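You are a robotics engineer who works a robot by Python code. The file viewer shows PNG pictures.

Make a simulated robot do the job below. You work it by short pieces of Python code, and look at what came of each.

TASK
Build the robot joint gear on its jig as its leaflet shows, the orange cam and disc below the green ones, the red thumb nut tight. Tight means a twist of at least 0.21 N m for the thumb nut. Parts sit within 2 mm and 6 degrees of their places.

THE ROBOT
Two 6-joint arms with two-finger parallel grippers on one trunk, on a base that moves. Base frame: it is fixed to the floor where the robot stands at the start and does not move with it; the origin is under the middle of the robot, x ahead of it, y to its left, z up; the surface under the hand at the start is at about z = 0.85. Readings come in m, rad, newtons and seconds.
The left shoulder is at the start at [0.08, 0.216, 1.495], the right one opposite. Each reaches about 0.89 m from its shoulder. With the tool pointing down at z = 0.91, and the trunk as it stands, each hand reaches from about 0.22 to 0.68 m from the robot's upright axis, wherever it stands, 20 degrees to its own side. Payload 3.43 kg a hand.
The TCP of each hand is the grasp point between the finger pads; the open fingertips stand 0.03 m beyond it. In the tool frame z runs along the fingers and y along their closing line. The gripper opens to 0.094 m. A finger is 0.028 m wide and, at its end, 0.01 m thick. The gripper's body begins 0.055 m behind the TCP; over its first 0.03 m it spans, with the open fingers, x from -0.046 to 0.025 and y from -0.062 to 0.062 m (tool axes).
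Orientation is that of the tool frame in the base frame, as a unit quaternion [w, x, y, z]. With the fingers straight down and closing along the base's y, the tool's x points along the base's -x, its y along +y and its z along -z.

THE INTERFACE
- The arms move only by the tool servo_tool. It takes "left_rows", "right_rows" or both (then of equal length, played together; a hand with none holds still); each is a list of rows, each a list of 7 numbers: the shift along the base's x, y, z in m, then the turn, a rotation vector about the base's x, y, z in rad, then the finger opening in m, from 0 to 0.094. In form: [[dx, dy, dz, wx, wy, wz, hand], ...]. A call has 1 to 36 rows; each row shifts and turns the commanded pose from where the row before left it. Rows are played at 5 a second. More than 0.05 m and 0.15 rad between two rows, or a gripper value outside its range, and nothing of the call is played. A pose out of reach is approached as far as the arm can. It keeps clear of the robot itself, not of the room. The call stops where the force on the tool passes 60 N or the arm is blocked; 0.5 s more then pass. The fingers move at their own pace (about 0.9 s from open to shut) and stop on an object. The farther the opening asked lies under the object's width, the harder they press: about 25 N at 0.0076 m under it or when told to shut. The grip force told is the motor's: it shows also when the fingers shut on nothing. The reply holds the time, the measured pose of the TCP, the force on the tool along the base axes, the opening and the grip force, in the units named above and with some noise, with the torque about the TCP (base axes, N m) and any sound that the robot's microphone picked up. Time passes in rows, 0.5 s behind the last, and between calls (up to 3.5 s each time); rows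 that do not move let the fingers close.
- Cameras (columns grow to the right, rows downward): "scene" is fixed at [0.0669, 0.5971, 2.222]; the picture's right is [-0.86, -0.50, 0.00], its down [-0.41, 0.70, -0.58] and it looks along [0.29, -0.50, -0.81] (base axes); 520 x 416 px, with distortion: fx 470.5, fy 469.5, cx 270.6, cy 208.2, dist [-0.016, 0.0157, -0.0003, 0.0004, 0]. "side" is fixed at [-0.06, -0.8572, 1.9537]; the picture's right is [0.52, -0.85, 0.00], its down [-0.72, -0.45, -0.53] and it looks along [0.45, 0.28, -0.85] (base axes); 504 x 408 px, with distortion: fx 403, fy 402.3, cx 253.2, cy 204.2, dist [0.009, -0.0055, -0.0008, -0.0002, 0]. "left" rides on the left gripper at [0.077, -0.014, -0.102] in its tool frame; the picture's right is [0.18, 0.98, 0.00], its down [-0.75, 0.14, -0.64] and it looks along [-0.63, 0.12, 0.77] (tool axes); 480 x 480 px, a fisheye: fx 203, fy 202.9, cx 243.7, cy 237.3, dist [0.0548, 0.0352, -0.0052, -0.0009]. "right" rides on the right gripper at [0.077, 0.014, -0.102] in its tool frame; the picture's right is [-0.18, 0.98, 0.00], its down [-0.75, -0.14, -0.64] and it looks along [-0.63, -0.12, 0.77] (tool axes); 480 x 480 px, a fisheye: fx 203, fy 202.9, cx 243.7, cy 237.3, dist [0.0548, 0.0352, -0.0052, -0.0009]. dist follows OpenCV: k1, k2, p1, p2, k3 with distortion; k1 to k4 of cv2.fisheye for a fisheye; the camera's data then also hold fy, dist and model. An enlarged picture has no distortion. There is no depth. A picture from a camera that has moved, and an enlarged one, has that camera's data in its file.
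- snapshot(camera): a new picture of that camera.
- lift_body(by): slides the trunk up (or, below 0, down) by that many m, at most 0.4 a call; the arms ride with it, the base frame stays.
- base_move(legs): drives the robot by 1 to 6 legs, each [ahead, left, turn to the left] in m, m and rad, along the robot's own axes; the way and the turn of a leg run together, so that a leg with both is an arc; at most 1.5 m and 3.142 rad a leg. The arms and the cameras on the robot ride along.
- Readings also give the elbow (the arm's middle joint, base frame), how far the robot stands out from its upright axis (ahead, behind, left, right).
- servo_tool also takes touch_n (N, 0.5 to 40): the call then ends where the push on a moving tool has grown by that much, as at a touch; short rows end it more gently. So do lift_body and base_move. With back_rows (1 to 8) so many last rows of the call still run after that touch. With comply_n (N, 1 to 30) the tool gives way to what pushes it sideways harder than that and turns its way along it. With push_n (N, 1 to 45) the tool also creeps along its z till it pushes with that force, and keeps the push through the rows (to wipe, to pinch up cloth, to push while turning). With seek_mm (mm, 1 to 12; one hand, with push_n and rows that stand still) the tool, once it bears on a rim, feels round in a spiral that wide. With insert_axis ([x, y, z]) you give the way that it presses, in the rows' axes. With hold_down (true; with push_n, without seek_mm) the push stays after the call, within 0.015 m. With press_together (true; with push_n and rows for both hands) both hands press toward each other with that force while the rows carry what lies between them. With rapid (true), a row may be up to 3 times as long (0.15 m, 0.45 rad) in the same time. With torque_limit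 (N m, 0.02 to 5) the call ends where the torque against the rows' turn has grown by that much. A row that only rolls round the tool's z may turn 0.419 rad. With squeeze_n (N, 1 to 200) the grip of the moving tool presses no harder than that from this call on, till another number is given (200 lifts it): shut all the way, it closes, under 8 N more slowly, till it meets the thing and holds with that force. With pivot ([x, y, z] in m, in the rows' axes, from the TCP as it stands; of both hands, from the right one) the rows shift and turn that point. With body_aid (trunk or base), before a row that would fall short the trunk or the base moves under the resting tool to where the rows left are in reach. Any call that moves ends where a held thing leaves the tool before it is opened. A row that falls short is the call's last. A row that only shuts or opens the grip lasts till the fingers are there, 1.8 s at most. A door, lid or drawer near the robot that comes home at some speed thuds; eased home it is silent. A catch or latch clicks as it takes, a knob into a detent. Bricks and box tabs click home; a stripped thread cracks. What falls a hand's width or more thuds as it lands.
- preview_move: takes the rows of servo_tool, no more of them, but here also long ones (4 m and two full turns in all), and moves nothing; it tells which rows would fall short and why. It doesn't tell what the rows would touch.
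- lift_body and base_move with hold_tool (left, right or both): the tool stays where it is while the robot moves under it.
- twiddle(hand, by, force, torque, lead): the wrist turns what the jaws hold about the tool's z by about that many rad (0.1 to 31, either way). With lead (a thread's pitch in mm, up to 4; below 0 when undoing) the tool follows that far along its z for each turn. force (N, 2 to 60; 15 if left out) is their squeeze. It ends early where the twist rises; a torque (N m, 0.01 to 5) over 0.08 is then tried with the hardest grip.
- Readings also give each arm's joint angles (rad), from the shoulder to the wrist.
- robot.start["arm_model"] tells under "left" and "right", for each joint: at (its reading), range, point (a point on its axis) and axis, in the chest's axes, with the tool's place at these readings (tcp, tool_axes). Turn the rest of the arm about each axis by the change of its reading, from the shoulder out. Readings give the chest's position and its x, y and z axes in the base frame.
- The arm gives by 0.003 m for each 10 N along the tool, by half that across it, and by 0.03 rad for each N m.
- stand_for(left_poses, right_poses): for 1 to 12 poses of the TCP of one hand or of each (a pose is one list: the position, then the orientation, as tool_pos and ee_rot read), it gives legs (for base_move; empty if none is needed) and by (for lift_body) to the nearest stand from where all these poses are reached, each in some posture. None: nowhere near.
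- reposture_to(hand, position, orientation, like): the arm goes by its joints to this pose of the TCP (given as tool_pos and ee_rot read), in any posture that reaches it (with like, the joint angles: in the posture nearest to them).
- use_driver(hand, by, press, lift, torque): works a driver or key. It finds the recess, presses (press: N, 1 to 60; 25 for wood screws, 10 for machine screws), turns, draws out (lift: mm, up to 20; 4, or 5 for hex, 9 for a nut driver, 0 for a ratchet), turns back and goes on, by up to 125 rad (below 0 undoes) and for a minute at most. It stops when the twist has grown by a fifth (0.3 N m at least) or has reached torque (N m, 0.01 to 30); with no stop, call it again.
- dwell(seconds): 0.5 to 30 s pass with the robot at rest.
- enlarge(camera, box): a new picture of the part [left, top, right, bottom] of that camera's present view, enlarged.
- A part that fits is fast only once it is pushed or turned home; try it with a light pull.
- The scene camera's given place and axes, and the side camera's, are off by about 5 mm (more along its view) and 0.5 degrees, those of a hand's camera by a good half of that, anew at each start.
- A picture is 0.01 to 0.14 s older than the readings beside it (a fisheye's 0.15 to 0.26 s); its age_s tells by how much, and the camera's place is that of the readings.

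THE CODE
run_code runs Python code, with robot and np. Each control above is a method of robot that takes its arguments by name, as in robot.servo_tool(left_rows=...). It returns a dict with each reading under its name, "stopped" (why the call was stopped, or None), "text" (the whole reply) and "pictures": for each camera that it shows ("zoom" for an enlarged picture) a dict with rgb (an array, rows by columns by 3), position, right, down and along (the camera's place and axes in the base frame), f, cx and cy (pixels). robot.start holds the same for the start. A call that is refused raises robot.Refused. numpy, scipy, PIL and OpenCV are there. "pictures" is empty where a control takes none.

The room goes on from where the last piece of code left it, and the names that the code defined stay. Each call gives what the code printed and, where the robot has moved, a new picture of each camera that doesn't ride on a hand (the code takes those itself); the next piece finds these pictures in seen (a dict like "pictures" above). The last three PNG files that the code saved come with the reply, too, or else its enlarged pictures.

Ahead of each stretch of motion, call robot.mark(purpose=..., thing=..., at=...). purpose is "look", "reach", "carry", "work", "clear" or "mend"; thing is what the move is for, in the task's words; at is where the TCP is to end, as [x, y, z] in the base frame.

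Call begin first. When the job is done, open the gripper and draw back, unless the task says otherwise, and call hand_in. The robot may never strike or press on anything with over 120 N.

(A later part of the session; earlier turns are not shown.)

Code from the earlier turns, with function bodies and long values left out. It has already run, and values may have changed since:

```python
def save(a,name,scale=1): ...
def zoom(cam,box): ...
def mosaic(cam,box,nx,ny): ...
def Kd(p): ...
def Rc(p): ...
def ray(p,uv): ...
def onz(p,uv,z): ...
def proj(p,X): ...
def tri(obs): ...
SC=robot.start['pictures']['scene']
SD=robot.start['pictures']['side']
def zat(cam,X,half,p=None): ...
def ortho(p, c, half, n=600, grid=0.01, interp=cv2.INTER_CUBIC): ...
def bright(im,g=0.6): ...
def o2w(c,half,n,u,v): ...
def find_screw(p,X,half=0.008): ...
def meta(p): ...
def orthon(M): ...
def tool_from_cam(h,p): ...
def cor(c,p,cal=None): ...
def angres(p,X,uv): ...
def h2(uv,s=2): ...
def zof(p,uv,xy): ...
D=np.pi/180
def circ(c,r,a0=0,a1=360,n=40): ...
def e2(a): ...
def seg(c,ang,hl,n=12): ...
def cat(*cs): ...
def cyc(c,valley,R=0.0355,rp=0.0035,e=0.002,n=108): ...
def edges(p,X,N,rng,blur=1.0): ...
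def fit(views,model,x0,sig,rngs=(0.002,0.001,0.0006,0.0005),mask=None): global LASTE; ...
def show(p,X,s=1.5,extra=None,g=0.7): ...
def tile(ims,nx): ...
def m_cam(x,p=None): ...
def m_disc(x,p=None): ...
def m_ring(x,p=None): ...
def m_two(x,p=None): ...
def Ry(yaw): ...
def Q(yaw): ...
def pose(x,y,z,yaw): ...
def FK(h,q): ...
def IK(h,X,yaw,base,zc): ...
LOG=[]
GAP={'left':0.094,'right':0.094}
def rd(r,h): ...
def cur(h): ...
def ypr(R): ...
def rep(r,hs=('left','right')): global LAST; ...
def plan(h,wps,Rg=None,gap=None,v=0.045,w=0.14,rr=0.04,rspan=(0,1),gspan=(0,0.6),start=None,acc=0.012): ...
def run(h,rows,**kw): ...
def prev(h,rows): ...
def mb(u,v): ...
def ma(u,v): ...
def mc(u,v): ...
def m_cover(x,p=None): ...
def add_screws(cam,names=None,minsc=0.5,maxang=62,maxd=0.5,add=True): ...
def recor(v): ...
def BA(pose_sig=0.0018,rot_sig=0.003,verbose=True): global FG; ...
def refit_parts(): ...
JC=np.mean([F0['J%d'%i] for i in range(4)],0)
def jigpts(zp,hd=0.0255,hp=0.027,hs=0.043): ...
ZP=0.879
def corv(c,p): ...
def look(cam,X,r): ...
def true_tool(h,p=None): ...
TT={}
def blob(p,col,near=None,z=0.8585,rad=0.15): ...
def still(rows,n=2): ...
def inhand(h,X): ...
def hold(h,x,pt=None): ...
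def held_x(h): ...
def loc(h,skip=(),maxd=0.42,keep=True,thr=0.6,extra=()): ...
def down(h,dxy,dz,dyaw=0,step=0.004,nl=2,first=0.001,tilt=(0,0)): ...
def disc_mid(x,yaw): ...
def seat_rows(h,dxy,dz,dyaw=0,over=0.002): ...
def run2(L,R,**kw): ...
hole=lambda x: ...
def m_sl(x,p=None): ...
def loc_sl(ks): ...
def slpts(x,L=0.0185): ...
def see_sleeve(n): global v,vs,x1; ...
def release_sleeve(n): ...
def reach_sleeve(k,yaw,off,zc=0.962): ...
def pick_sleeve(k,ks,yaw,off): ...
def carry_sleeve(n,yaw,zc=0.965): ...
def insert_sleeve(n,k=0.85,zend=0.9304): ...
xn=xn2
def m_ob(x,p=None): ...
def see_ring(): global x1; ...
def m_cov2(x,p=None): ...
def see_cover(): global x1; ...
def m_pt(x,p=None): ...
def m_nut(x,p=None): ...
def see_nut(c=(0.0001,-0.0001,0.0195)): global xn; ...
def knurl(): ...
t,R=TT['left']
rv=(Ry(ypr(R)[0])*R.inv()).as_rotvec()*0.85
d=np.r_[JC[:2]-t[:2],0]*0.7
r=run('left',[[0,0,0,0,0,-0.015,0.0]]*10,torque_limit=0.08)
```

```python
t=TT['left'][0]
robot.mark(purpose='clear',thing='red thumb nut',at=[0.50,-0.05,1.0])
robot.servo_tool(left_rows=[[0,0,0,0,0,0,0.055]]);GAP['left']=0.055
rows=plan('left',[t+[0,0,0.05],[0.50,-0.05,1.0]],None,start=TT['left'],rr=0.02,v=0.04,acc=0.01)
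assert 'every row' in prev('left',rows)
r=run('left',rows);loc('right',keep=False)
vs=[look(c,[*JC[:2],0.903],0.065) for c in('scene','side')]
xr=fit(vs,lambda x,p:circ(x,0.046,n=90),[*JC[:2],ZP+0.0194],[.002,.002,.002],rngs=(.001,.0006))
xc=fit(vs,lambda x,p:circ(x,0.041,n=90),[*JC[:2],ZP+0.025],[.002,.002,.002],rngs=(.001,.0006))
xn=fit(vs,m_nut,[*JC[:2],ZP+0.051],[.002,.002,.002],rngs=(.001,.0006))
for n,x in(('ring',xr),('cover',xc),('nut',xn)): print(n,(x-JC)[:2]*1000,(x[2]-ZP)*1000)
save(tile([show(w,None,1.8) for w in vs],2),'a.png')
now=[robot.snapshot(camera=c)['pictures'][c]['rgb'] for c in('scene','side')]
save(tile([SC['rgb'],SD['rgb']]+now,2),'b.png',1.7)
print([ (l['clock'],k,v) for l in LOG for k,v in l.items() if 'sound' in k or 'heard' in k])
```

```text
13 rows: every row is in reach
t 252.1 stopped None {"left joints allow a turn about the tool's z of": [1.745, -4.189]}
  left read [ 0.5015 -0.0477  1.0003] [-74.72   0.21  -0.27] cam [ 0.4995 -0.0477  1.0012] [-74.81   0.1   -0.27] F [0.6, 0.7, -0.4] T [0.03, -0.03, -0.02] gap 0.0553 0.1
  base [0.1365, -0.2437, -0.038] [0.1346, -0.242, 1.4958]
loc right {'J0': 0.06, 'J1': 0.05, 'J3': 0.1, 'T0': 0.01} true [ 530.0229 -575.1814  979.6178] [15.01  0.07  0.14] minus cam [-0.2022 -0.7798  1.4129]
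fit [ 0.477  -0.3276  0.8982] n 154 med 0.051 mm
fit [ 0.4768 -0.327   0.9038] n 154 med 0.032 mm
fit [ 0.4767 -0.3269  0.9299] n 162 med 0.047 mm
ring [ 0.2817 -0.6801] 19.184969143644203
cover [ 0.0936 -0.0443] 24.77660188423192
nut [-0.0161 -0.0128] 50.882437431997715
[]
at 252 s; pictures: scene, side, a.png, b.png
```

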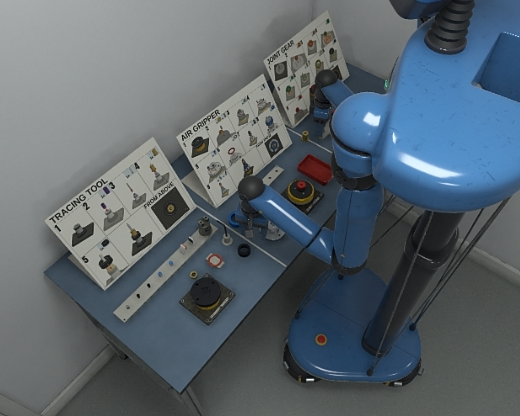

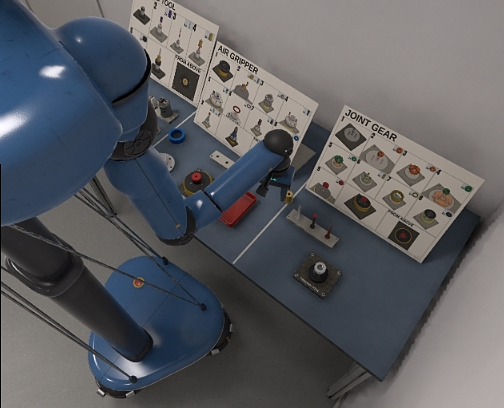

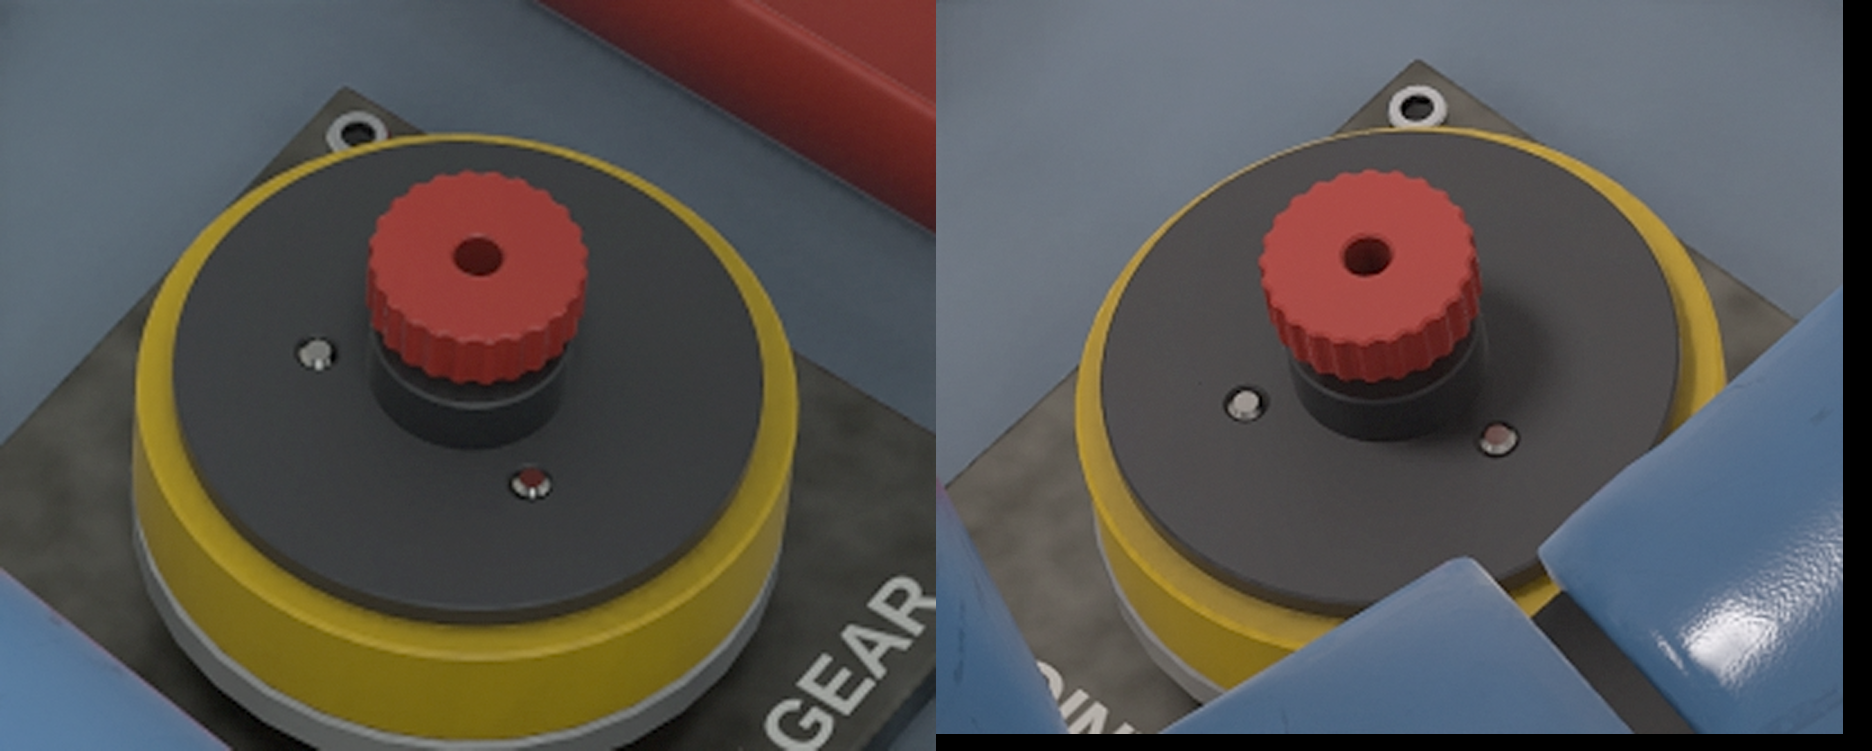

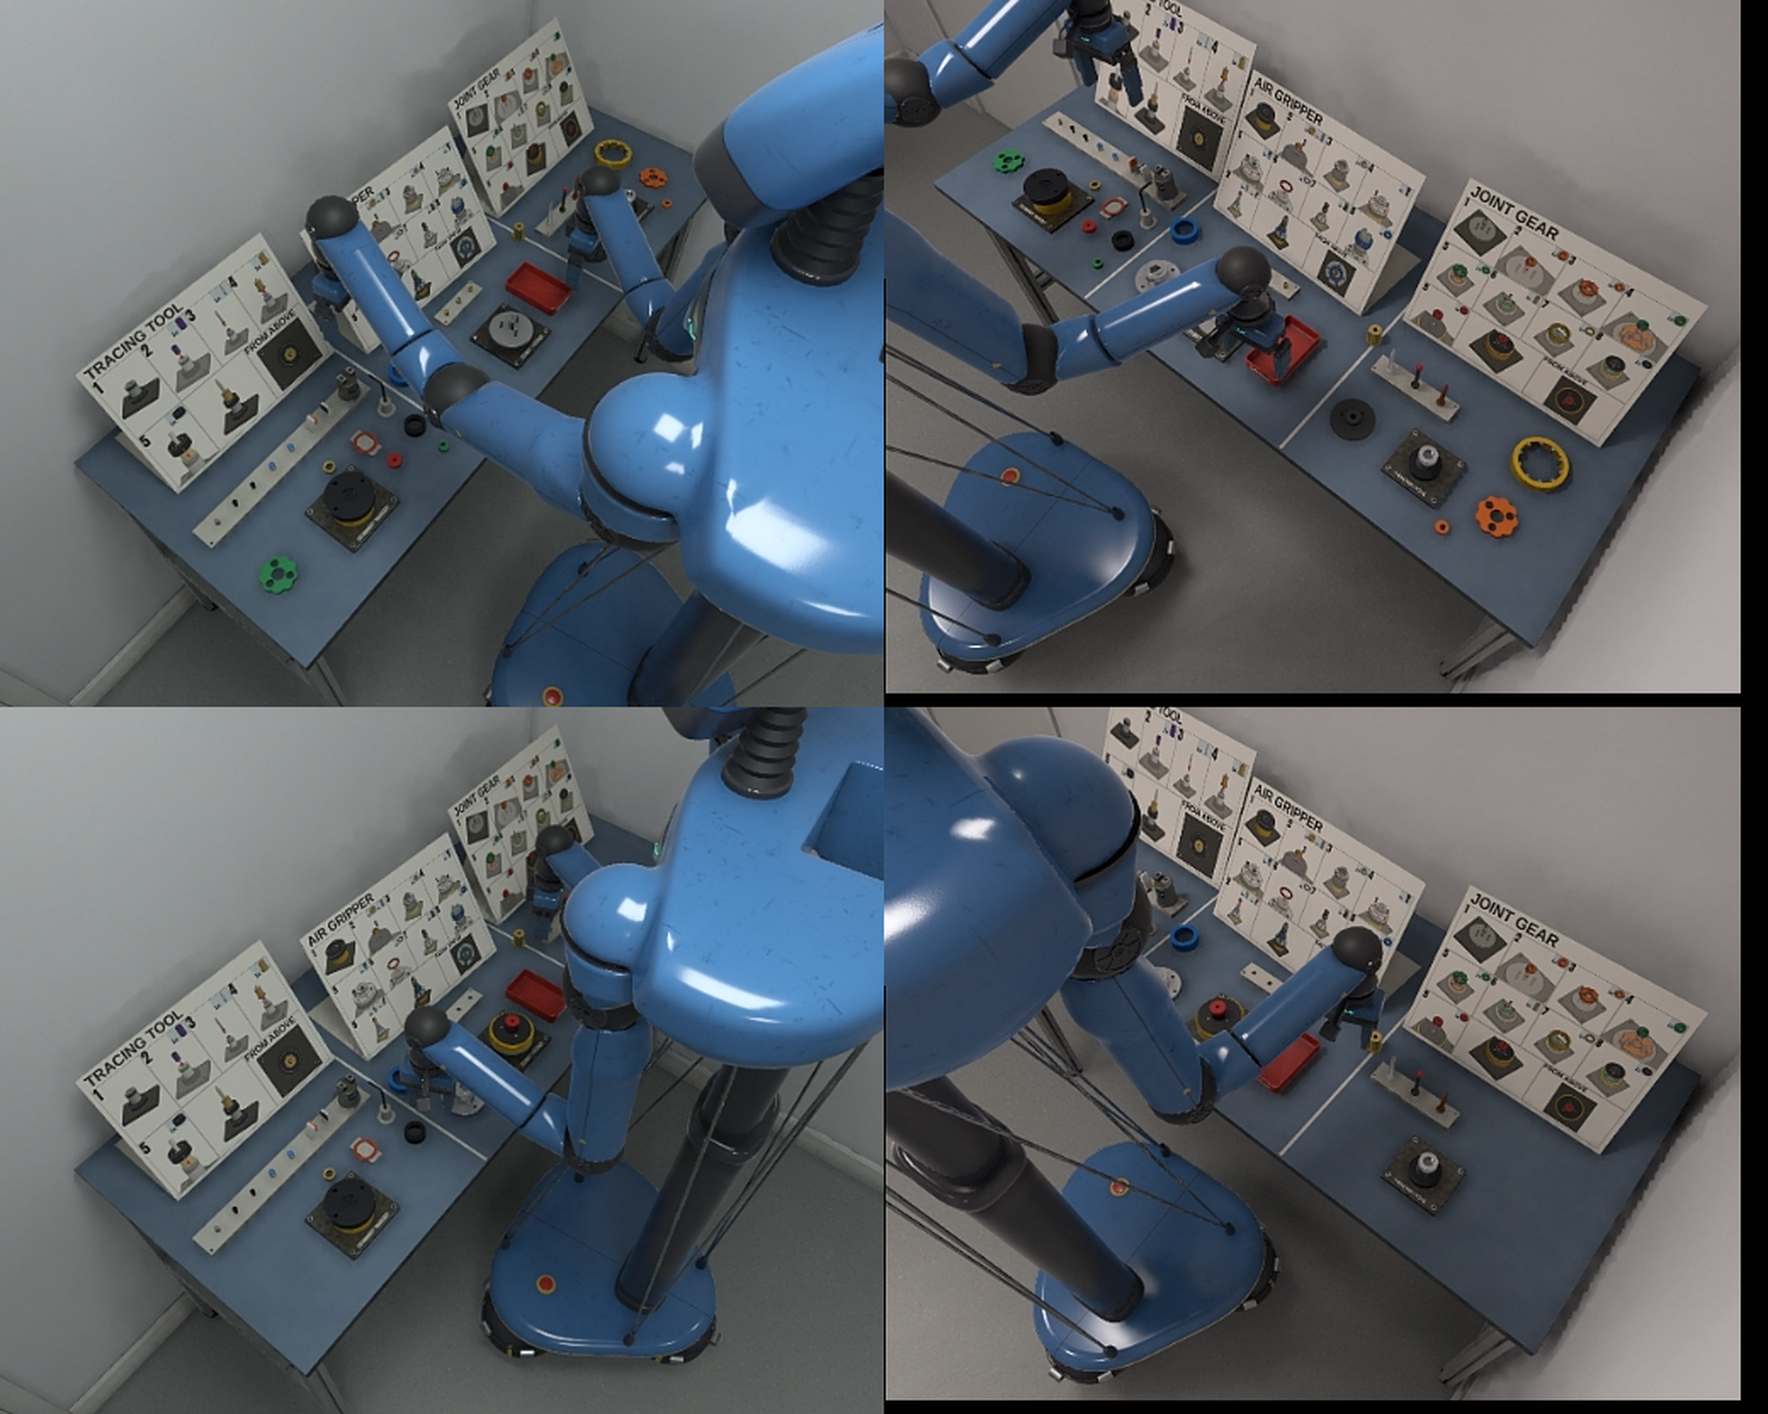

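Request:
hand_in()

```text
Handed in.
```

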